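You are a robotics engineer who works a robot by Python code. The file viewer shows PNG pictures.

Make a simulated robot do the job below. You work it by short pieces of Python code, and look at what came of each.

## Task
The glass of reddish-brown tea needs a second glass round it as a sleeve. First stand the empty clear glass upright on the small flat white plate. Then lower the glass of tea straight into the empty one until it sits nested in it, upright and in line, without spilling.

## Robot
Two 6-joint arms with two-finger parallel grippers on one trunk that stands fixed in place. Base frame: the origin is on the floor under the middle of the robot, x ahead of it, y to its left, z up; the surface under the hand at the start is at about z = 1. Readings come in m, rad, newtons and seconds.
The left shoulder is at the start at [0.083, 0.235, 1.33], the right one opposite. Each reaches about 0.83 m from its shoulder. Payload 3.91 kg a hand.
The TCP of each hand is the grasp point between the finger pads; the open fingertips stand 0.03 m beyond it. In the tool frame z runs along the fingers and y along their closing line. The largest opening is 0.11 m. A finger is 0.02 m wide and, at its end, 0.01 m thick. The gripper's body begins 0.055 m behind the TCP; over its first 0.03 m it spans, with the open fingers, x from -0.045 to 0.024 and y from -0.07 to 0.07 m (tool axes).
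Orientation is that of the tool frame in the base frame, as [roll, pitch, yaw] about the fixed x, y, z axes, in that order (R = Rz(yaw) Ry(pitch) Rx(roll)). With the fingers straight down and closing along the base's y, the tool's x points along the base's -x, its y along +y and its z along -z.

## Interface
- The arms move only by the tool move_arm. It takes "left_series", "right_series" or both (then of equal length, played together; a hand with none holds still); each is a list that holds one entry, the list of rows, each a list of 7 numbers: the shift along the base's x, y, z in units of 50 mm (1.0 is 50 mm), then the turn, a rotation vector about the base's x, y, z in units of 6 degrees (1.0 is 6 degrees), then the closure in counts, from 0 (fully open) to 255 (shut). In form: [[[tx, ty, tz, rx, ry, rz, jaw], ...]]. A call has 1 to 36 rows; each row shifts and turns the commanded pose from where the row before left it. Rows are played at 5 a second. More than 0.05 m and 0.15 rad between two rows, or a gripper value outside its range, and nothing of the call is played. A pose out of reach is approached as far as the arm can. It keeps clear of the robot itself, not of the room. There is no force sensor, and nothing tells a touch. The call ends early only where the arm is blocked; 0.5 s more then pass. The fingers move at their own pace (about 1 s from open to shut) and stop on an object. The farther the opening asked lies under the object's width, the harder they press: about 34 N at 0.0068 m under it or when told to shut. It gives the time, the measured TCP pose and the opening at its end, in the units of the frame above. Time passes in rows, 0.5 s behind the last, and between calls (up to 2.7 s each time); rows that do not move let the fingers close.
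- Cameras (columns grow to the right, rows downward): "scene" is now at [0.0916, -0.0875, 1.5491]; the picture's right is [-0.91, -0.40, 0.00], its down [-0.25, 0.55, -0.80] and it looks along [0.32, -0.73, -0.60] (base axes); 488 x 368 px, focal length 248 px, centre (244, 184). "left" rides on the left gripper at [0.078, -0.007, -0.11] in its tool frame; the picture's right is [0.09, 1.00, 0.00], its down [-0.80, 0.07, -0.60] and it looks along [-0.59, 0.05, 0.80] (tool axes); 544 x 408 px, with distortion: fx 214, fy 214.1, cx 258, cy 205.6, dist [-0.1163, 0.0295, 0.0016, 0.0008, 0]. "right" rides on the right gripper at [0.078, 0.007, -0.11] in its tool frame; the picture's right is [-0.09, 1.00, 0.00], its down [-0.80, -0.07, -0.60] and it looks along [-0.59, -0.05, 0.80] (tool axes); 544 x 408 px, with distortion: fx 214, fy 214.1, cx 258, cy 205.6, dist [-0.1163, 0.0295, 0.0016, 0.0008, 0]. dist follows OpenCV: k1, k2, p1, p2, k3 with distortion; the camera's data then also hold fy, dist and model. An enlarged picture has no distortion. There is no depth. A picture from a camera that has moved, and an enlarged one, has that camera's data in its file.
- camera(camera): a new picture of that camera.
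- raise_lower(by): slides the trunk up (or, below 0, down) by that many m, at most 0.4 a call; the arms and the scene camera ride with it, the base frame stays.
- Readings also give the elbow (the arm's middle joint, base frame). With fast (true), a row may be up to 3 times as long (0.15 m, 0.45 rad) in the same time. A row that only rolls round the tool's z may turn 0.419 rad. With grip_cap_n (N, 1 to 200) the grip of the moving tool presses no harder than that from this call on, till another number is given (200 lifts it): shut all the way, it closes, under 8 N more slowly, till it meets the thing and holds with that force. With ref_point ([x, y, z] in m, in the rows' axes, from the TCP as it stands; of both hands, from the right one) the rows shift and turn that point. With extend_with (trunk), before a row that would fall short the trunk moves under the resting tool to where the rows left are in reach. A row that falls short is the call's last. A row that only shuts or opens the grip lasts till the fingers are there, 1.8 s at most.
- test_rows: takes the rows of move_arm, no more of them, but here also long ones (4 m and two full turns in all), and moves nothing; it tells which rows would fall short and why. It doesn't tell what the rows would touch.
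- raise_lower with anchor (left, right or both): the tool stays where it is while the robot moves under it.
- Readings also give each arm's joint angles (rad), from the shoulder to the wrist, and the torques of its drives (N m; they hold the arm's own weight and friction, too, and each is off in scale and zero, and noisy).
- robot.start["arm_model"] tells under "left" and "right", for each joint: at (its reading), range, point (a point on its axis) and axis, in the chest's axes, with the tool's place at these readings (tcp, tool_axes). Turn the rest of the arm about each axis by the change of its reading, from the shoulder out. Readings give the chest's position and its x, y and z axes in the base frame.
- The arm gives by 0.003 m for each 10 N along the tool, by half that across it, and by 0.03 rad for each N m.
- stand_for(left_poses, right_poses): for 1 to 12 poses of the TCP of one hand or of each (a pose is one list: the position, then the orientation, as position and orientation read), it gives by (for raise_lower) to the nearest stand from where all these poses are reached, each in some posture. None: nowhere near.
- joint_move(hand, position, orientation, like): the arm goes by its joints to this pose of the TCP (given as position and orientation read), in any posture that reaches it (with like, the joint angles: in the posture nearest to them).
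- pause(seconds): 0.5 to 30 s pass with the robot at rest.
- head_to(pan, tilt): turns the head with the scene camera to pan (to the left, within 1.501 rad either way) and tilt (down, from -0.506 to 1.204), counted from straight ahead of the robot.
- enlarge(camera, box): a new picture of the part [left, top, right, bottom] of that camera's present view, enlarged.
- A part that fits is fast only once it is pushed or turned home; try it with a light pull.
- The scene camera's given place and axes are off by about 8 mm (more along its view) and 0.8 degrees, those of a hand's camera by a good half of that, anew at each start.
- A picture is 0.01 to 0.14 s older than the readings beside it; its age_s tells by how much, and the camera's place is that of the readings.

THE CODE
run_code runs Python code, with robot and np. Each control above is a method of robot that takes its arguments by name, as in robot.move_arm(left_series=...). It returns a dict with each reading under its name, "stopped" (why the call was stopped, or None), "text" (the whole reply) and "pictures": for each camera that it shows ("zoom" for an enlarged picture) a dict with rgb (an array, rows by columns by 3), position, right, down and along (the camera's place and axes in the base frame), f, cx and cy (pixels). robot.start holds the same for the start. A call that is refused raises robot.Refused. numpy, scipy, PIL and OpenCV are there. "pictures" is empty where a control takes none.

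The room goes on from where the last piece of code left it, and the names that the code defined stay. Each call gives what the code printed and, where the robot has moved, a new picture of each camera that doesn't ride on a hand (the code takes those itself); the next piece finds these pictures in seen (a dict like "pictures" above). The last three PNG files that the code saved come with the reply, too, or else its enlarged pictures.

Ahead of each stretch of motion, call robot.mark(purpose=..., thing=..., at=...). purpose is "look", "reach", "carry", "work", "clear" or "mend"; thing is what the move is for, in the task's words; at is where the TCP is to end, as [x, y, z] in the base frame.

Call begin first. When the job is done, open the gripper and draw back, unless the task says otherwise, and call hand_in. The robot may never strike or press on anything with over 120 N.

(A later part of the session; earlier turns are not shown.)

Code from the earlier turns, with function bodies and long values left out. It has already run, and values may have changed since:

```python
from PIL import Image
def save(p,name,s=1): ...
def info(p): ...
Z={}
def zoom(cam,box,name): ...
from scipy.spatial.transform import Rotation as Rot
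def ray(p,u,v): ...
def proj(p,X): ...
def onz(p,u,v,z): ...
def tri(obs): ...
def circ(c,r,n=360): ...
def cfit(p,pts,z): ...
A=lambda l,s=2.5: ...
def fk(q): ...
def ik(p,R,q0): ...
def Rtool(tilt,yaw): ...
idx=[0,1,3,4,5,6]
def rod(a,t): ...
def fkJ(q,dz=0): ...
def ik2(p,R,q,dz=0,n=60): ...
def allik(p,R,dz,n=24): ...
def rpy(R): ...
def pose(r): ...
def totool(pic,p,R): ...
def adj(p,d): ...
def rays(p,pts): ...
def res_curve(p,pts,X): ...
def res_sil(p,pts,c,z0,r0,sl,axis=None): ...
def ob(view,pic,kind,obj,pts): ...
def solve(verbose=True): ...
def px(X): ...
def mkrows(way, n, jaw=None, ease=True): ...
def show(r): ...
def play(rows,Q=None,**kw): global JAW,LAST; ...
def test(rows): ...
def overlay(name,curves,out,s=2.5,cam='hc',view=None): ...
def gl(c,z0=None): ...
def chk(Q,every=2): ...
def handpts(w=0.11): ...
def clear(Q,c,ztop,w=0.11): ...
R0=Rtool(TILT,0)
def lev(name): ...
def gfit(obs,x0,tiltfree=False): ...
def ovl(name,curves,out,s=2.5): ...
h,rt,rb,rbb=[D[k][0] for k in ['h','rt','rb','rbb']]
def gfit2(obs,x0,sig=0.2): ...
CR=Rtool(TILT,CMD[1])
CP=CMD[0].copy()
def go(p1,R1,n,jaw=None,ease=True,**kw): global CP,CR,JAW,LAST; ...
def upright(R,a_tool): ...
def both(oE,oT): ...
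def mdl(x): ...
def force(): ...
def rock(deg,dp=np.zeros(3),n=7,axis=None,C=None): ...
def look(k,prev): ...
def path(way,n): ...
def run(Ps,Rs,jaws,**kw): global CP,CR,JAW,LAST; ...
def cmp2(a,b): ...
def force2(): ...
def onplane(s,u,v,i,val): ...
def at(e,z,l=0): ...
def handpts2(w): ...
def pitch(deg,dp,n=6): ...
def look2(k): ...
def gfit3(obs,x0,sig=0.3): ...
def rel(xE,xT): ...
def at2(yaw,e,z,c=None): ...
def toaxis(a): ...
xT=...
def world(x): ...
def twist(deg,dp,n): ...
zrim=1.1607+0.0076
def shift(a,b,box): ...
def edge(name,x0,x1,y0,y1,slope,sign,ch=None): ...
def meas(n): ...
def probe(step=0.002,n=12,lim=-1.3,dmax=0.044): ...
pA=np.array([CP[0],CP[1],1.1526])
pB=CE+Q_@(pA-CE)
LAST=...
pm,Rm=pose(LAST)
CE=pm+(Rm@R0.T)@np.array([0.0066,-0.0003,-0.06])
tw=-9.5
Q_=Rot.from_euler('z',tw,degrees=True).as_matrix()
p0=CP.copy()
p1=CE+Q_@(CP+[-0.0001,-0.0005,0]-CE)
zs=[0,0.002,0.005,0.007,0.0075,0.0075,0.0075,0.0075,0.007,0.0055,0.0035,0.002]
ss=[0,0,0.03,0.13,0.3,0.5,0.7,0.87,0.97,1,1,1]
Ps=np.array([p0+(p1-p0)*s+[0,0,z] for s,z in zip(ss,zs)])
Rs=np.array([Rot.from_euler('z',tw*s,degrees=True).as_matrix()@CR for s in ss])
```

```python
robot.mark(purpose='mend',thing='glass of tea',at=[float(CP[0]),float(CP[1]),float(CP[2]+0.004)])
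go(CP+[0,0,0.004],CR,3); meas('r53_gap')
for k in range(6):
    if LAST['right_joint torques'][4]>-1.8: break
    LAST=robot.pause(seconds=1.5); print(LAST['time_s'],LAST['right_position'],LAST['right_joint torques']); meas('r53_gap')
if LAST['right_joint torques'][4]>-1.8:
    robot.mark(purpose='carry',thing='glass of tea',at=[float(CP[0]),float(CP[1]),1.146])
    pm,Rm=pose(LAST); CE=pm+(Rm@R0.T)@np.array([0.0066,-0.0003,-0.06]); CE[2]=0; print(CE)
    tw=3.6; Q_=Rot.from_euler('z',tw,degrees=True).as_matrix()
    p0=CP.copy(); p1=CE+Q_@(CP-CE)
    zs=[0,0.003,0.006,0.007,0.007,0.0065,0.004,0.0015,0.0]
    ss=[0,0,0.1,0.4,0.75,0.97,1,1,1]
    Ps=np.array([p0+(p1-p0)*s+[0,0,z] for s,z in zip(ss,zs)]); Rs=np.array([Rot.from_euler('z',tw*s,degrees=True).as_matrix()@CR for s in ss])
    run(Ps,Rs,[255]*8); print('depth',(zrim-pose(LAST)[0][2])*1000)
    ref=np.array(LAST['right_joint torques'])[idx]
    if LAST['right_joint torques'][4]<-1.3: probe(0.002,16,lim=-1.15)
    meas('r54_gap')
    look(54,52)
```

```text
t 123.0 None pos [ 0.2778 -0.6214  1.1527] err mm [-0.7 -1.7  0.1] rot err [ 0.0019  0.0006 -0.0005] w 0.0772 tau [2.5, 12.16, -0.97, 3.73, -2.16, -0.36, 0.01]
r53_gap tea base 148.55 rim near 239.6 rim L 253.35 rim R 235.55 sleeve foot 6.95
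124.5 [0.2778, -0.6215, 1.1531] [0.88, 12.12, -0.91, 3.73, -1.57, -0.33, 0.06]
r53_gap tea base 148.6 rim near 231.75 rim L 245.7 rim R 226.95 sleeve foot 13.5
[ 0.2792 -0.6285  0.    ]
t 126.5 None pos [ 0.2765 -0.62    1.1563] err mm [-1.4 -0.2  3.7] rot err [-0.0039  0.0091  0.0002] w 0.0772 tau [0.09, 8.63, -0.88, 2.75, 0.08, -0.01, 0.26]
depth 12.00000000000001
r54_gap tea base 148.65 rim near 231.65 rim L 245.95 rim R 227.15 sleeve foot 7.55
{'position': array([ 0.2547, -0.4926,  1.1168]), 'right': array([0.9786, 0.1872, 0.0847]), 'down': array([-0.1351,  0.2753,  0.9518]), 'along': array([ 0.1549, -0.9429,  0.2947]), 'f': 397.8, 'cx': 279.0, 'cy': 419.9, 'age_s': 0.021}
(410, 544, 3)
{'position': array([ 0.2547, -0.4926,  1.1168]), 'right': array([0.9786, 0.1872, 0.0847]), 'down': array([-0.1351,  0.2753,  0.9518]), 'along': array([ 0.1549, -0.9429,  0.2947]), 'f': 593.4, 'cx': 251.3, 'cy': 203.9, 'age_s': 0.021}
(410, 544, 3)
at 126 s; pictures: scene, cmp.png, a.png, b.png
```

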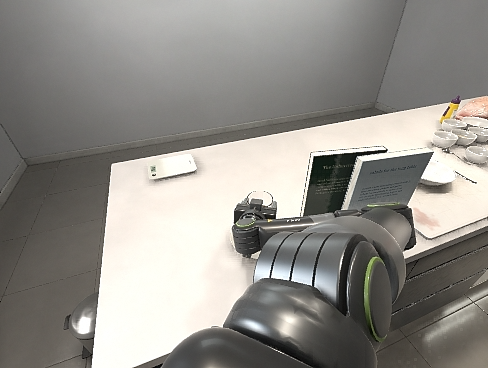

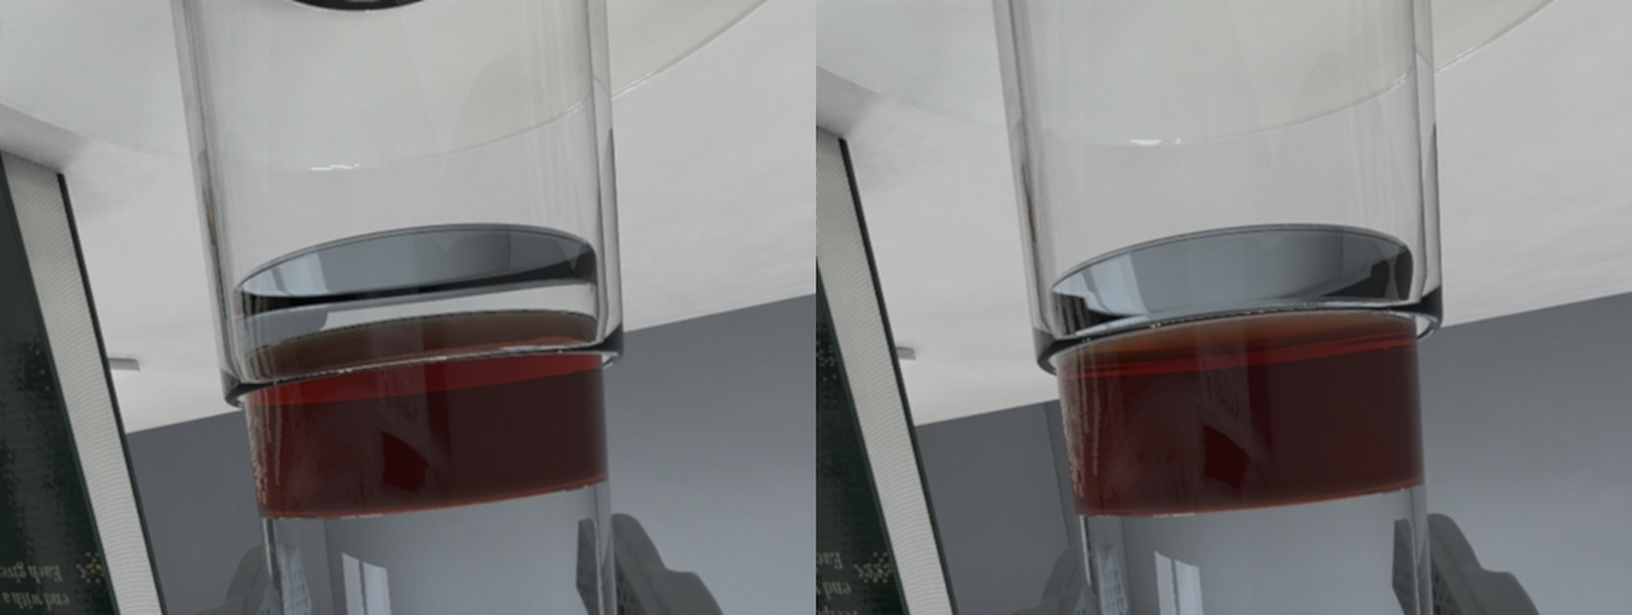

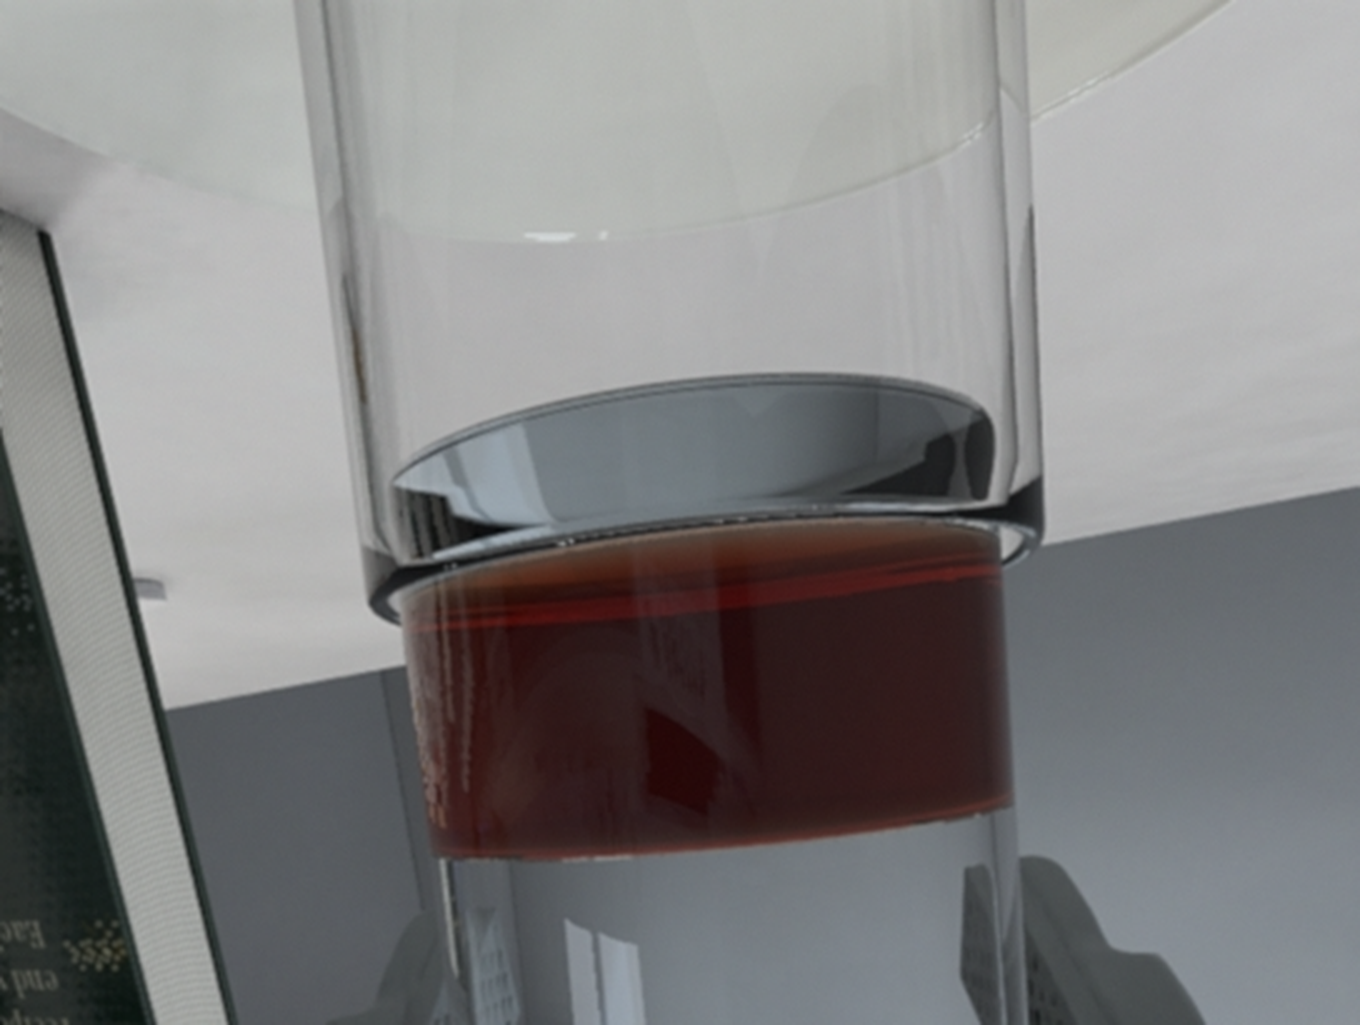

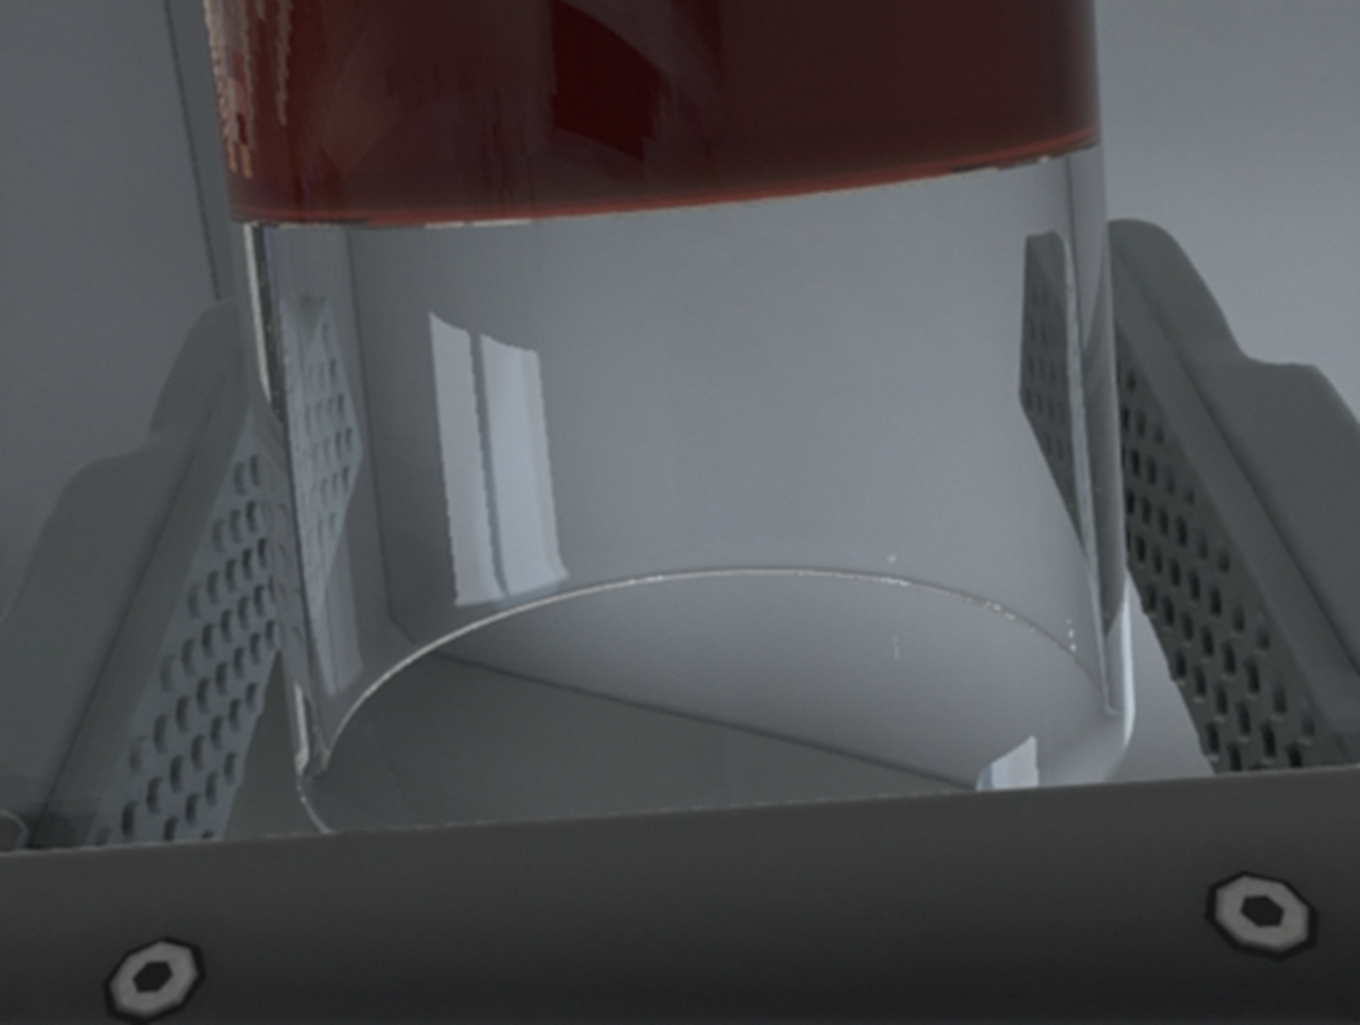

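```python
robot.mark(purpose='mend',thing='glass of tea',at=[float(CP[0]+0.0005),float(CP[1]),float(CP[2]+0.005)])
go(CP+[0.0005,0,0.005],CR,3); print('depth',(zrim-pose(LAST)[0][2])*1000)
look(55,54)
zoom('right',[185,82,255,134],'r55_L'); save(Z['r55_L'],'b.png',2.5)
zoom('right',[265,72,335,124],'r55_R'); save(Z['r55_R'],'c.png',2.5)
for f in 'abc': Image.open(f+'.png').save(f+'.png')
```

```text
t 127.4 None pos [ 0.2774 -0.6208  1.1569] err mm [-1.  -1.  -0.7] rot err [ 0.0038  0.0015 -0.0013] w 0.0772 tau [0.57, 11.93, -0.89, 3.85, -1.66, -0.41, 0.02]
depth 11.400000000000077
{'position': array([ 0.258 , -0.4926,  1.1199]), 'right': array([0.9787, 0.1839, 0.0916]), 'down': array([-0.1395,  0.2678,  0.9533]), 'along': array([ 0.1508, -0.9458,  0.2878]), 'f': 397.8, 'cx': 279.0, 'cy': 419.9, 'age_s': 0.024}
(410, 544, 3)
{'position': array([ 0.258 , -0.4926,  1.1199]), 'right': array([0.9787, 0.1839, 0.0916]), 'down': array([-0.1395,  0.2678,  0.9533]), 'along': array([ 0.1508, -0.9458,  0.2878]), 'f': 593.4, 'cx': 251.3, 'cy': 203.9, 'age_s': 0.024}
(410, 544, 3)
{'position': array([ 0.258 , -0.4926,  1.1199]), 'right': array([0.9787, 0.1839, 0.0916]), 'down': array([-0.1395,  0.2678,  0.9533]), 'along': array([ 0.1508, -0.9458,  0.2878]), 'f': 1509.2, 'cx': 555.0, 'cy': 921.5, 'age_s': 0.024}
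(410, 544, 3)
{'position': array([ 0.258 , -0.4926,  1.1199]), 'right': array([0.9787, 0.1839, 0.0916]), 'down': array([-0.1395,  0.2678,  0.9533]), 'along': array([ 0.1508, -0.9458,  0.2878]), 'f': 1482.6, 'cx': -36.1, 'cy': 985.4, 'age_s': 0.024}
(410, 544, 3)
at 127 s; pictures: scene, a.png, b.png, c.png
```

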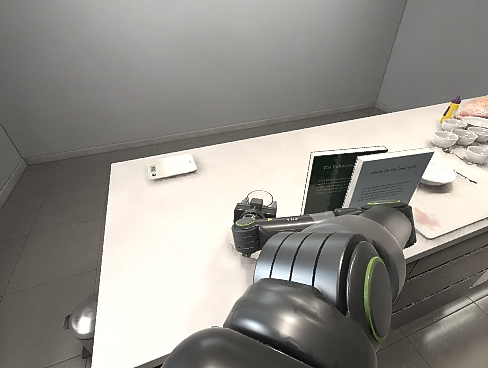

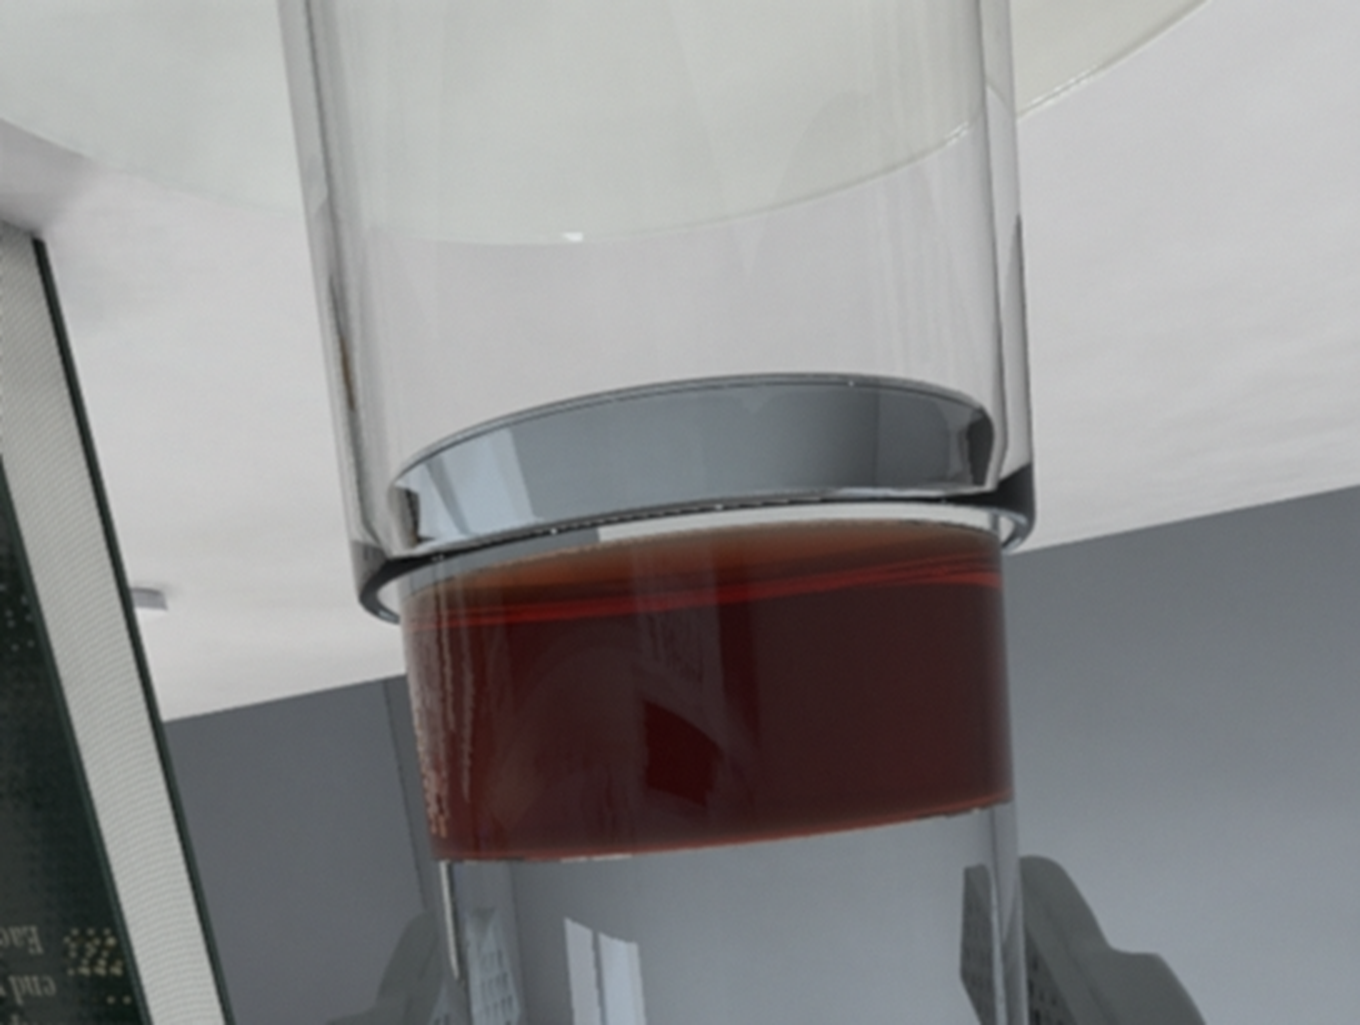

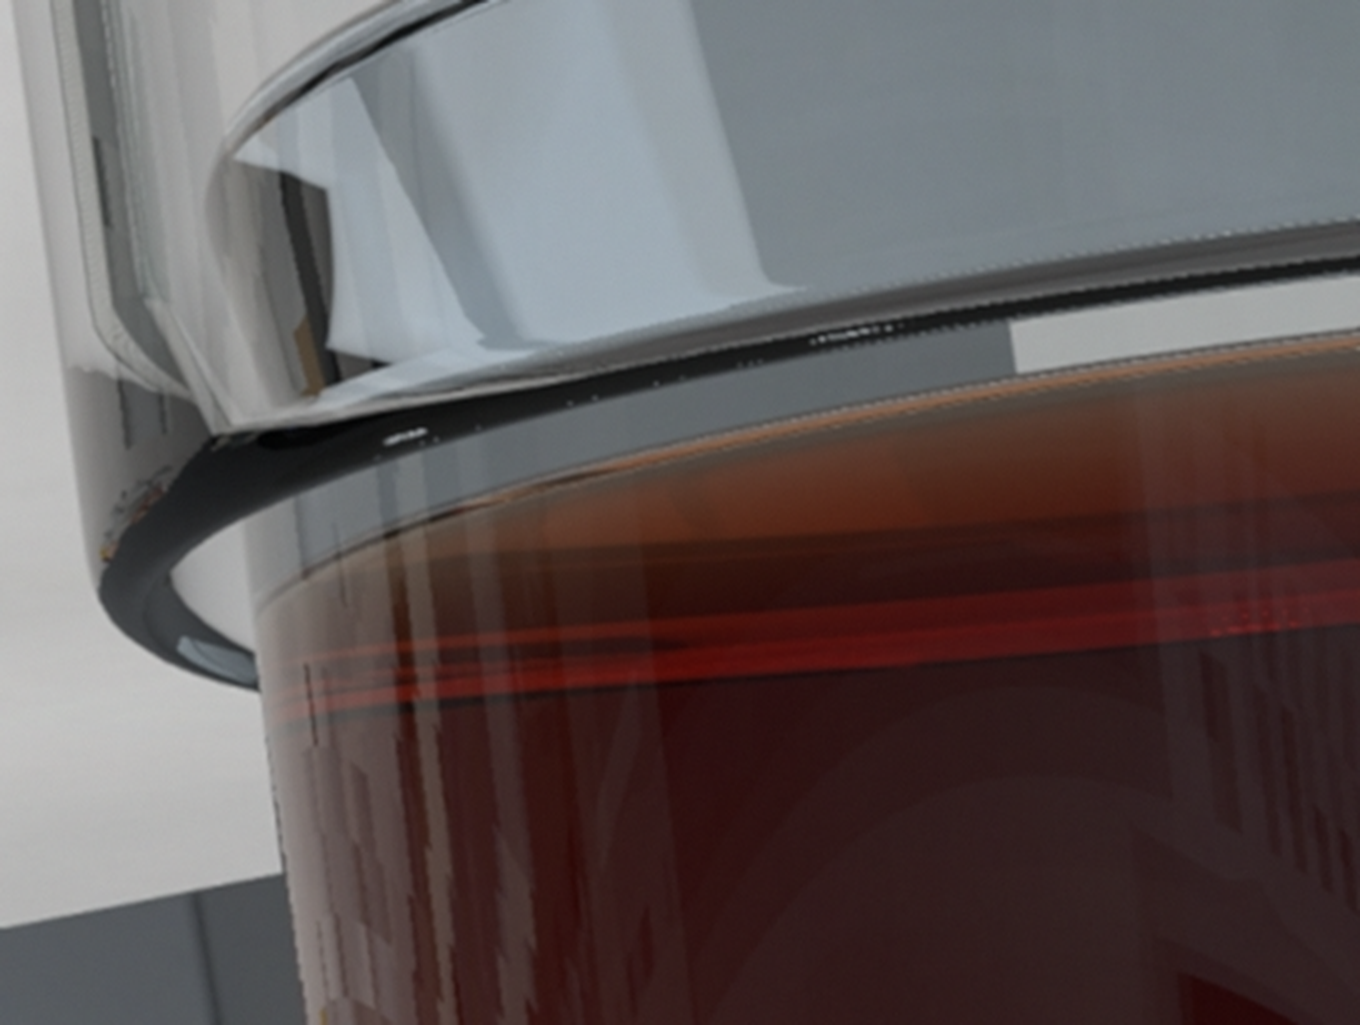

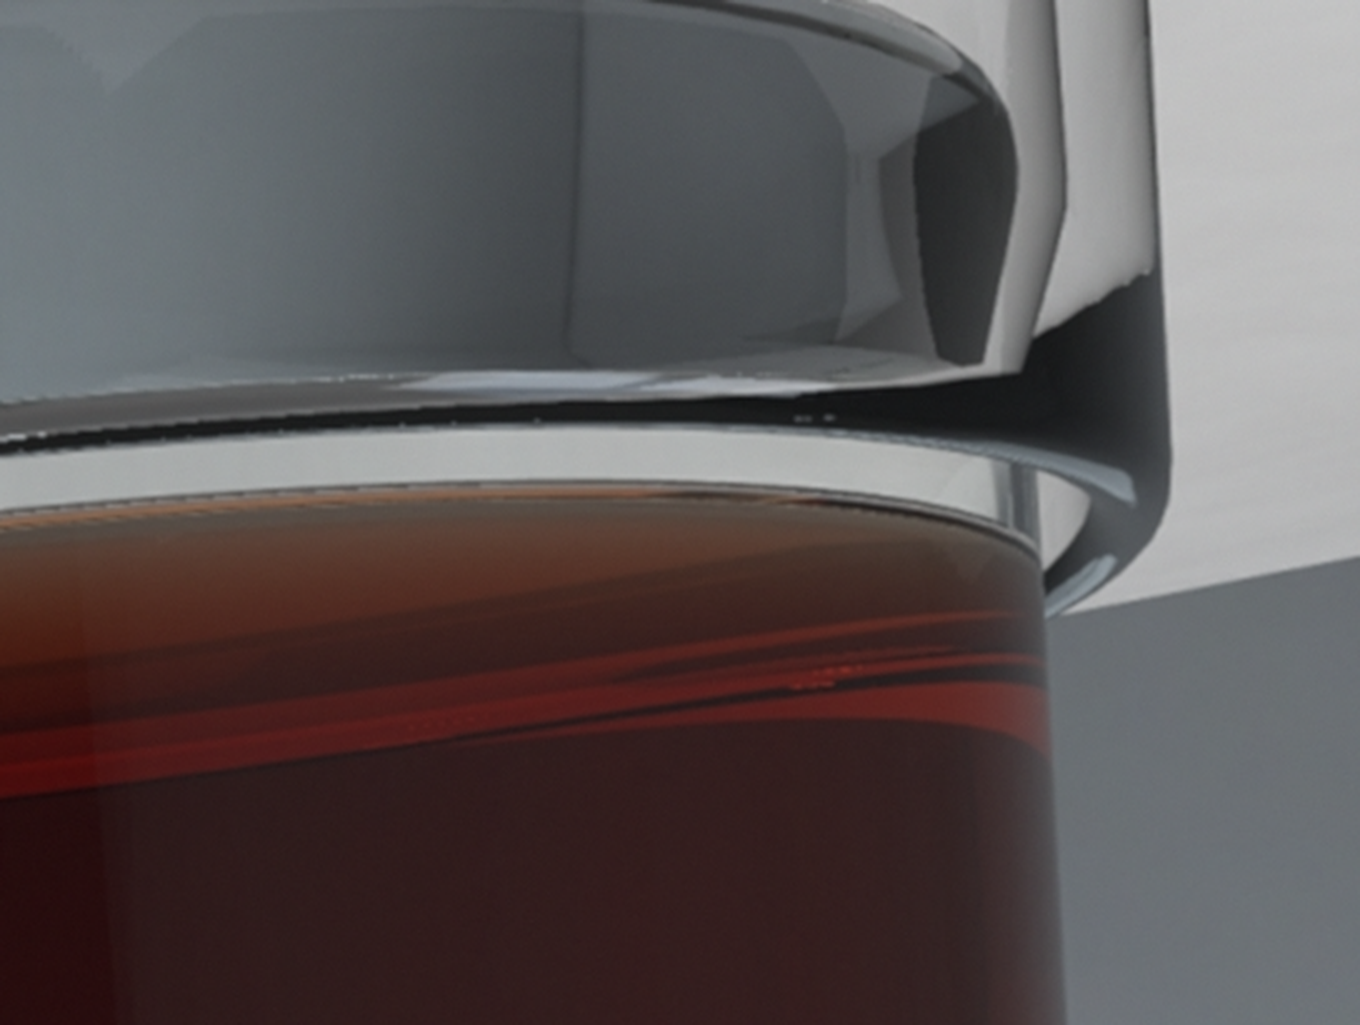

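```python
def rimc(nL,nR,pl,pr):
    # centre of the sleeve's rim from its two outer edges, in the hand's level frame
    a=rays(lev(nL),A([pl]))[0]; b=rays(lev(nR),A([pr]))[0]; a/=np.linalg.norm(a); b/=np.linalg.norm(b)
    o=lev(nL)['position']; ah=a[:2]/np.linalg.norm(a[:2]); bh=b[:2]/np.linalg.norm(b[:2])
    half=np.arccos(ah@bh)/2; m=(ah+bh)/np.linalg.norm(ah+bh); d=rt/np.sin(half); c=o[:2]+m*d
    z=o[2]+np.mean([a[2]/np.linalg.norm(a[:2]),b[2]/np.linalg.norm(b[:2])])*d*np.cos(half)
    AxT_=Rot.from_rotvec([xT[3],xT[4],0]).as_matrix()
    v=AxT_.T@(np.r_[c,z]-xT[:3]); print(nL,'sleeve rim centre from tea axis (fwd,left), height',(v*1000).round(2)); return v
v35=rimc('r35_L','r35_R',(92,580),(1192,470))
v41=rimc('r41_L','r41_R',(33,510),(1271,375))
v55=rimc('r55_L','r55_R',(98,585),(1171,465))
```

```text
r35_L sleeve rim centre from tea axis (fwd,left), height [-0.22  0.44  6.75]
r41_L sleeve rim centre from tea axis (fwd,left), height [ 0.24  0.13 17.98]
r55_L sleeve rim centre from tea axis (fwd,left), height [ 0.73 -0.17 10.12]
at 127 s; pictures: none, as the robot has not moved
```

```python
robot.mark(purpose='carry',thing='glass of tea',at=[float(CP[0]),float(CP[1]-0.0005),1.147])
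ref=np.array(LAST['right_joint torques'])[idx]
go(CP+[-0.0002,-0.0005,-0.0025],CR,2); force(); print('depth',(zrim-pose(LAST)[0][2])*1000)
if LAST['right_joint torques'][4]<-1.3: probe(0.002,16,lim=-1.15)
meas('r56_gap'); look(56,52)
```

```text
t 128.1 None pos [ 0.2773 -0.6214  1.1561] err mm [-0.9 -1.1  1. ] rot err [ 0.0038  0.0015 -0.0013] w 0.0772 tau [0.9, 11.26, -0.89, 3.24, -1.7, -0.33, 0.0]
force on hand (fwd,left,up) -1.7 -0.4 1.0
depth 12.20000000000021
t 128.5 None pos [ 0.2769 -0.6203  1.1529] err mm [-1.3 -0.  -0.2] rot err [ 0.0038  0.0015 -0.0023] w 0.0772 tau [1.32, 10.99, -0.85, 3.55, -1.57, -0.39, -0.03]
force on hand (fwd,left,up) -0.2 -0.2 0.8
depth 15.4
t 129.0 None pos [ 0.278  -0.6216  1.1513] err mm [-0.2 -1.3  0.2] rot err [ 0.0017  0.0014 -0.0002] w 0.0772 tau [1.43, 10.93, -0.87, 3.57, -1.49, -0.24, -0.01]
force on hand (fwd,left,up) -0.3 -0.9 1.5
depth 17.0
t 129.3 None pos [ 0.278  -0.6216  1.1508] err mm [-0.2 -1.3  1.7] rot err [0.0009 0.0002 0.0006] w 0.0772 tau [0.12, 10.41, -0.9, 3.28, -1.35, -0.3, 0.03]
force on hand (fwd,left,up) -0.3 -0.0 2.7
depth 17.5
t 129.7 None pos [ 0.2779 -0.6212  1.15  ] err mm [-0.3 -0.9  2.9] rot err [-0.0033  0.0011 -0.0011] w 0.0772 tau [0.38, 8.78, -0.86, 3.12, -0.37, 0.07, 0.06]
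force on hand (fwd,left,up) 1.1 -1.3 7.5
depth 18.3
r56_gap tea base 148.65 rim near 241.85 rim L 254.5 rim R 237.65 sleeve foot 6.85
{'position': array([ 0.2571, -0.4927,  1.1118]), 'right': array([0.9784, 0.1859, 0.0907]), 'down': array([-0.1405,  0.2755,  0.9509]), 'along': array([ 0.1518, -0.9432,  0.2957]), 'f': 397.8, 'cx': 279.0, 'cy': 419.9, 'age_s': 0.046}
(410, 544, 3)
{'position': array([ 0.2571, -0.4927,  1.1118]), 'right': array([0.9784, 0.1859, 0.0907]), 'down': array([-0.1405,  0.2755,  0.9509]), 'along': array([ 0.1518, -0.9432,  0.2957]), 'f': 593.4, 'cx': 251.3, 'cy': 203.9, 'age_s': 0.046}
(410, 544, 3)
at 130 s; pictures: scene, cmp.png, a.png, b.png
```

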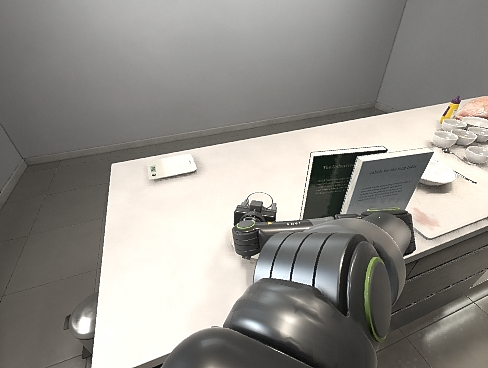

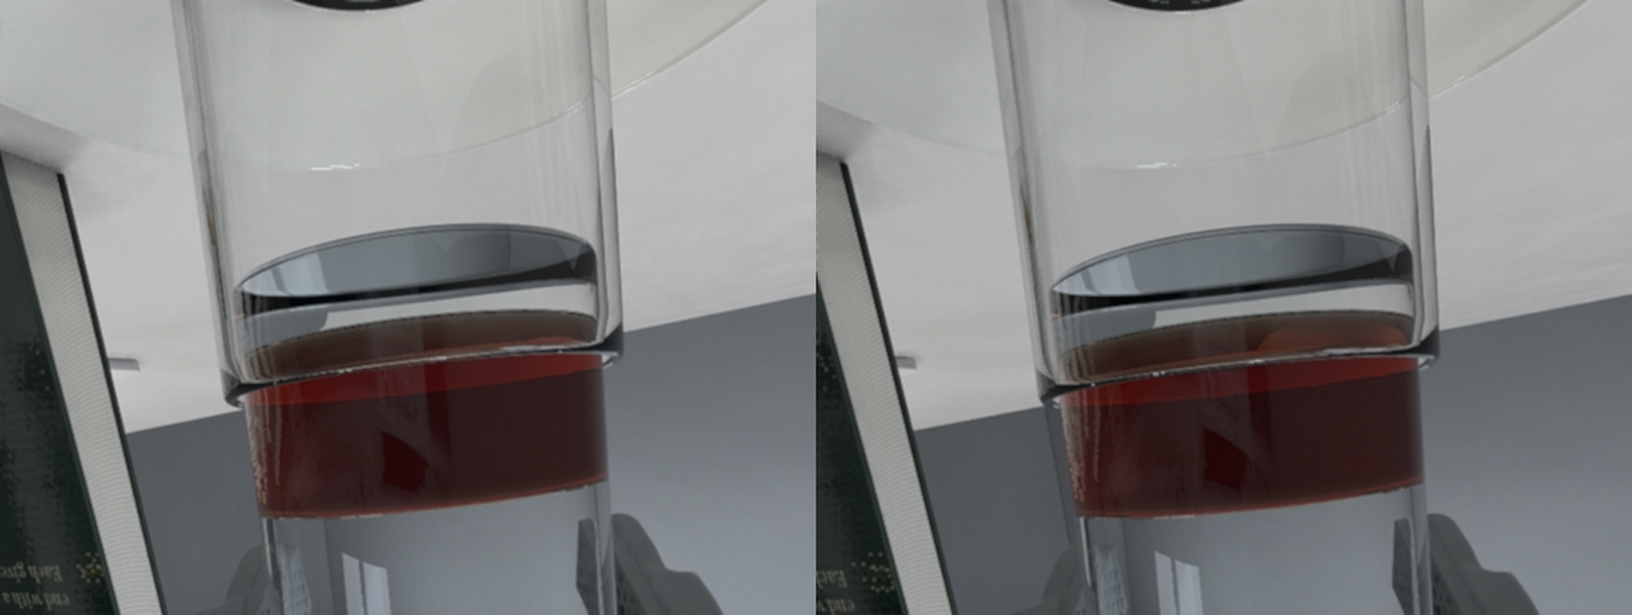

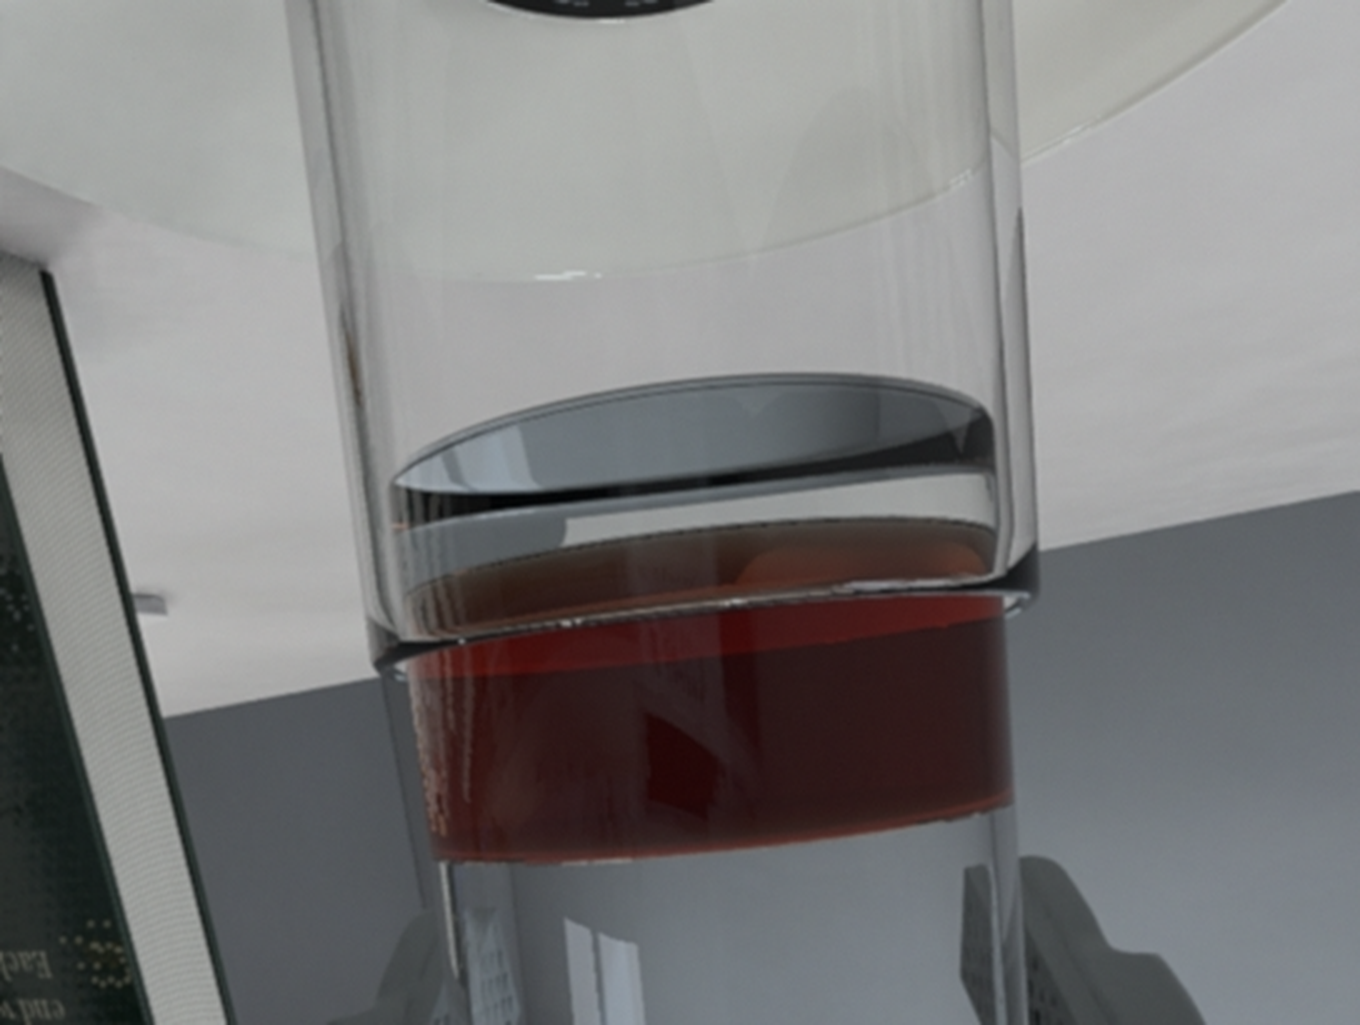

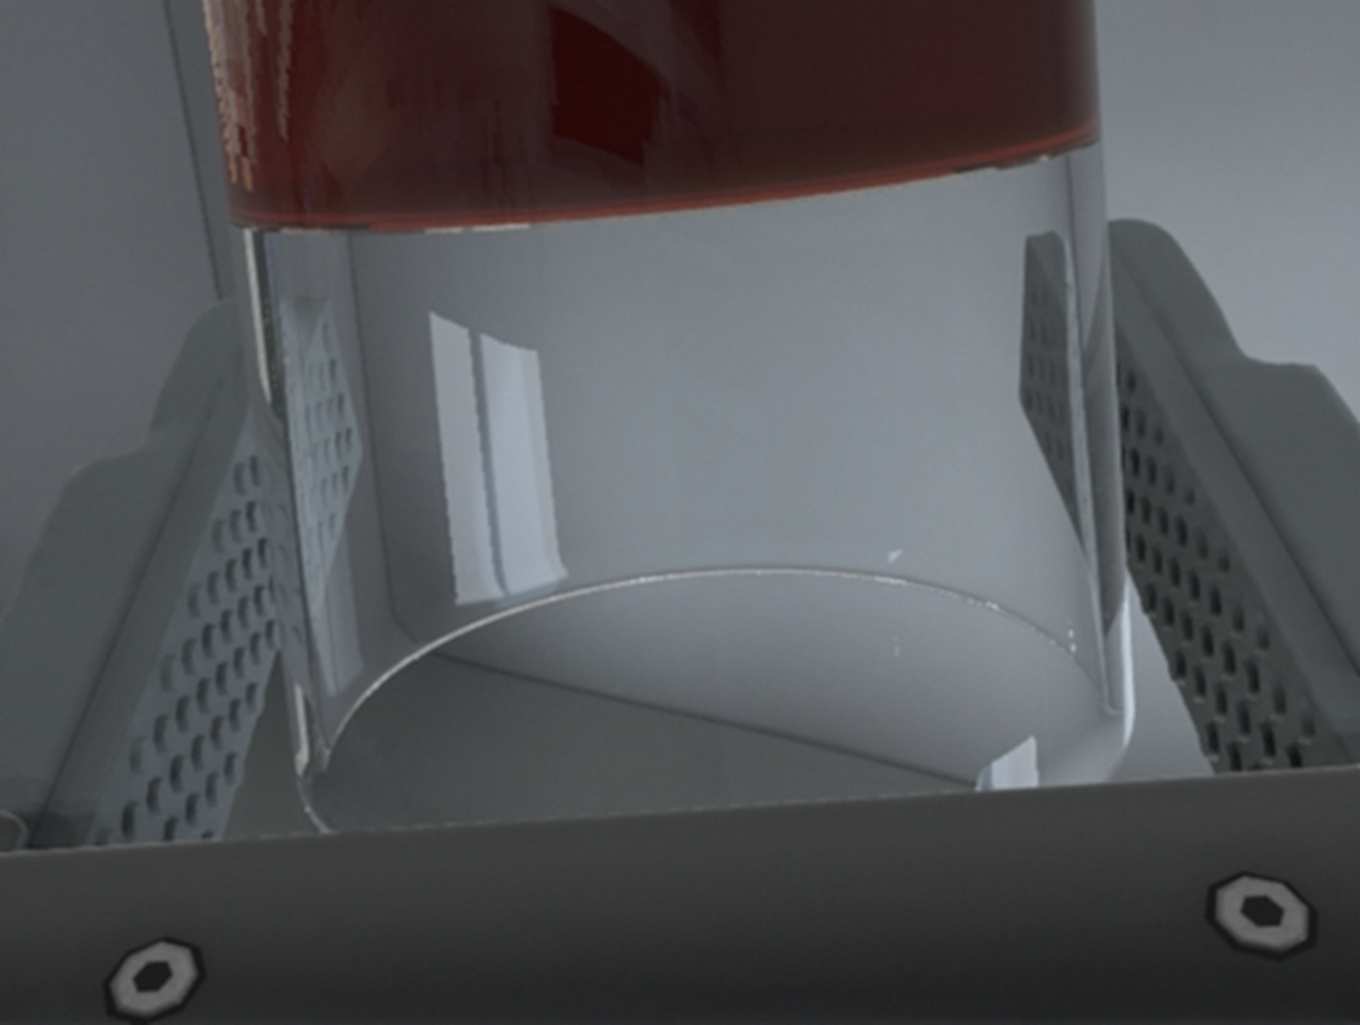

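```python
pm,Rm=pose(LAST); CE=pm+(Rm@R0.T)@np.array([0.0066,-0.0003,-0.06]); CE[2]=0
robot.mark(purpose='work',thing='glass of tea',at=[float(CP[0]),float(CP[1]),float(CP[2]-0.0015)])
twist(-3.0,[0.0001,-0.0004,-0.0015],6); force(); meas('r57_gap'); look(57,56)
```

```text
t 131.2 None pos [ 0.2774 -0.6195  1.1488] err mm [-1.3  1.1  3.2] rot err [-0.0033  0.0016  0.0003] w 0.0772 tau [0.59, 8.45, -0.88, 2.4, 0.04, 0.22, 0.16]
force on hand (fwd,left,up) -0.6 -2.0 10.1
r57_gap tea base 148.75 rim near 245.3 rim L 258.15 rim R 240.95 sleeve foot 9.15
{'position': array([ 0.2627, -0.4921,  1.1115]), 'right': array([0.986 , 0.1395, 0.0917]), 'down': array([-0.1283,  0.2817,  0.9509]), 'along': array([ 0.1067, -0.9493,  0.2956]), 'f': 397.8, 'cx': 279.0, 'cy': 419.9, 'age_s': 0.016}
(410, 544, 3)
{'position': array([ 0.2627, -0.4921,  1.1115]), 'right': array([0.986 , 0.1395, 0.0917]), 'down': array([-0.1283,  0.2817,  0.9509]), 'along': array([ 0.1067, -0.9493,  0.2956]), 'f': 593.4, 'cx': 251.3, 'cy': 203.9, 'age_s': 0.016}
(410, 544, 3)
at 131 s; pictures: scene, cmp.png, a.png, b.png
```

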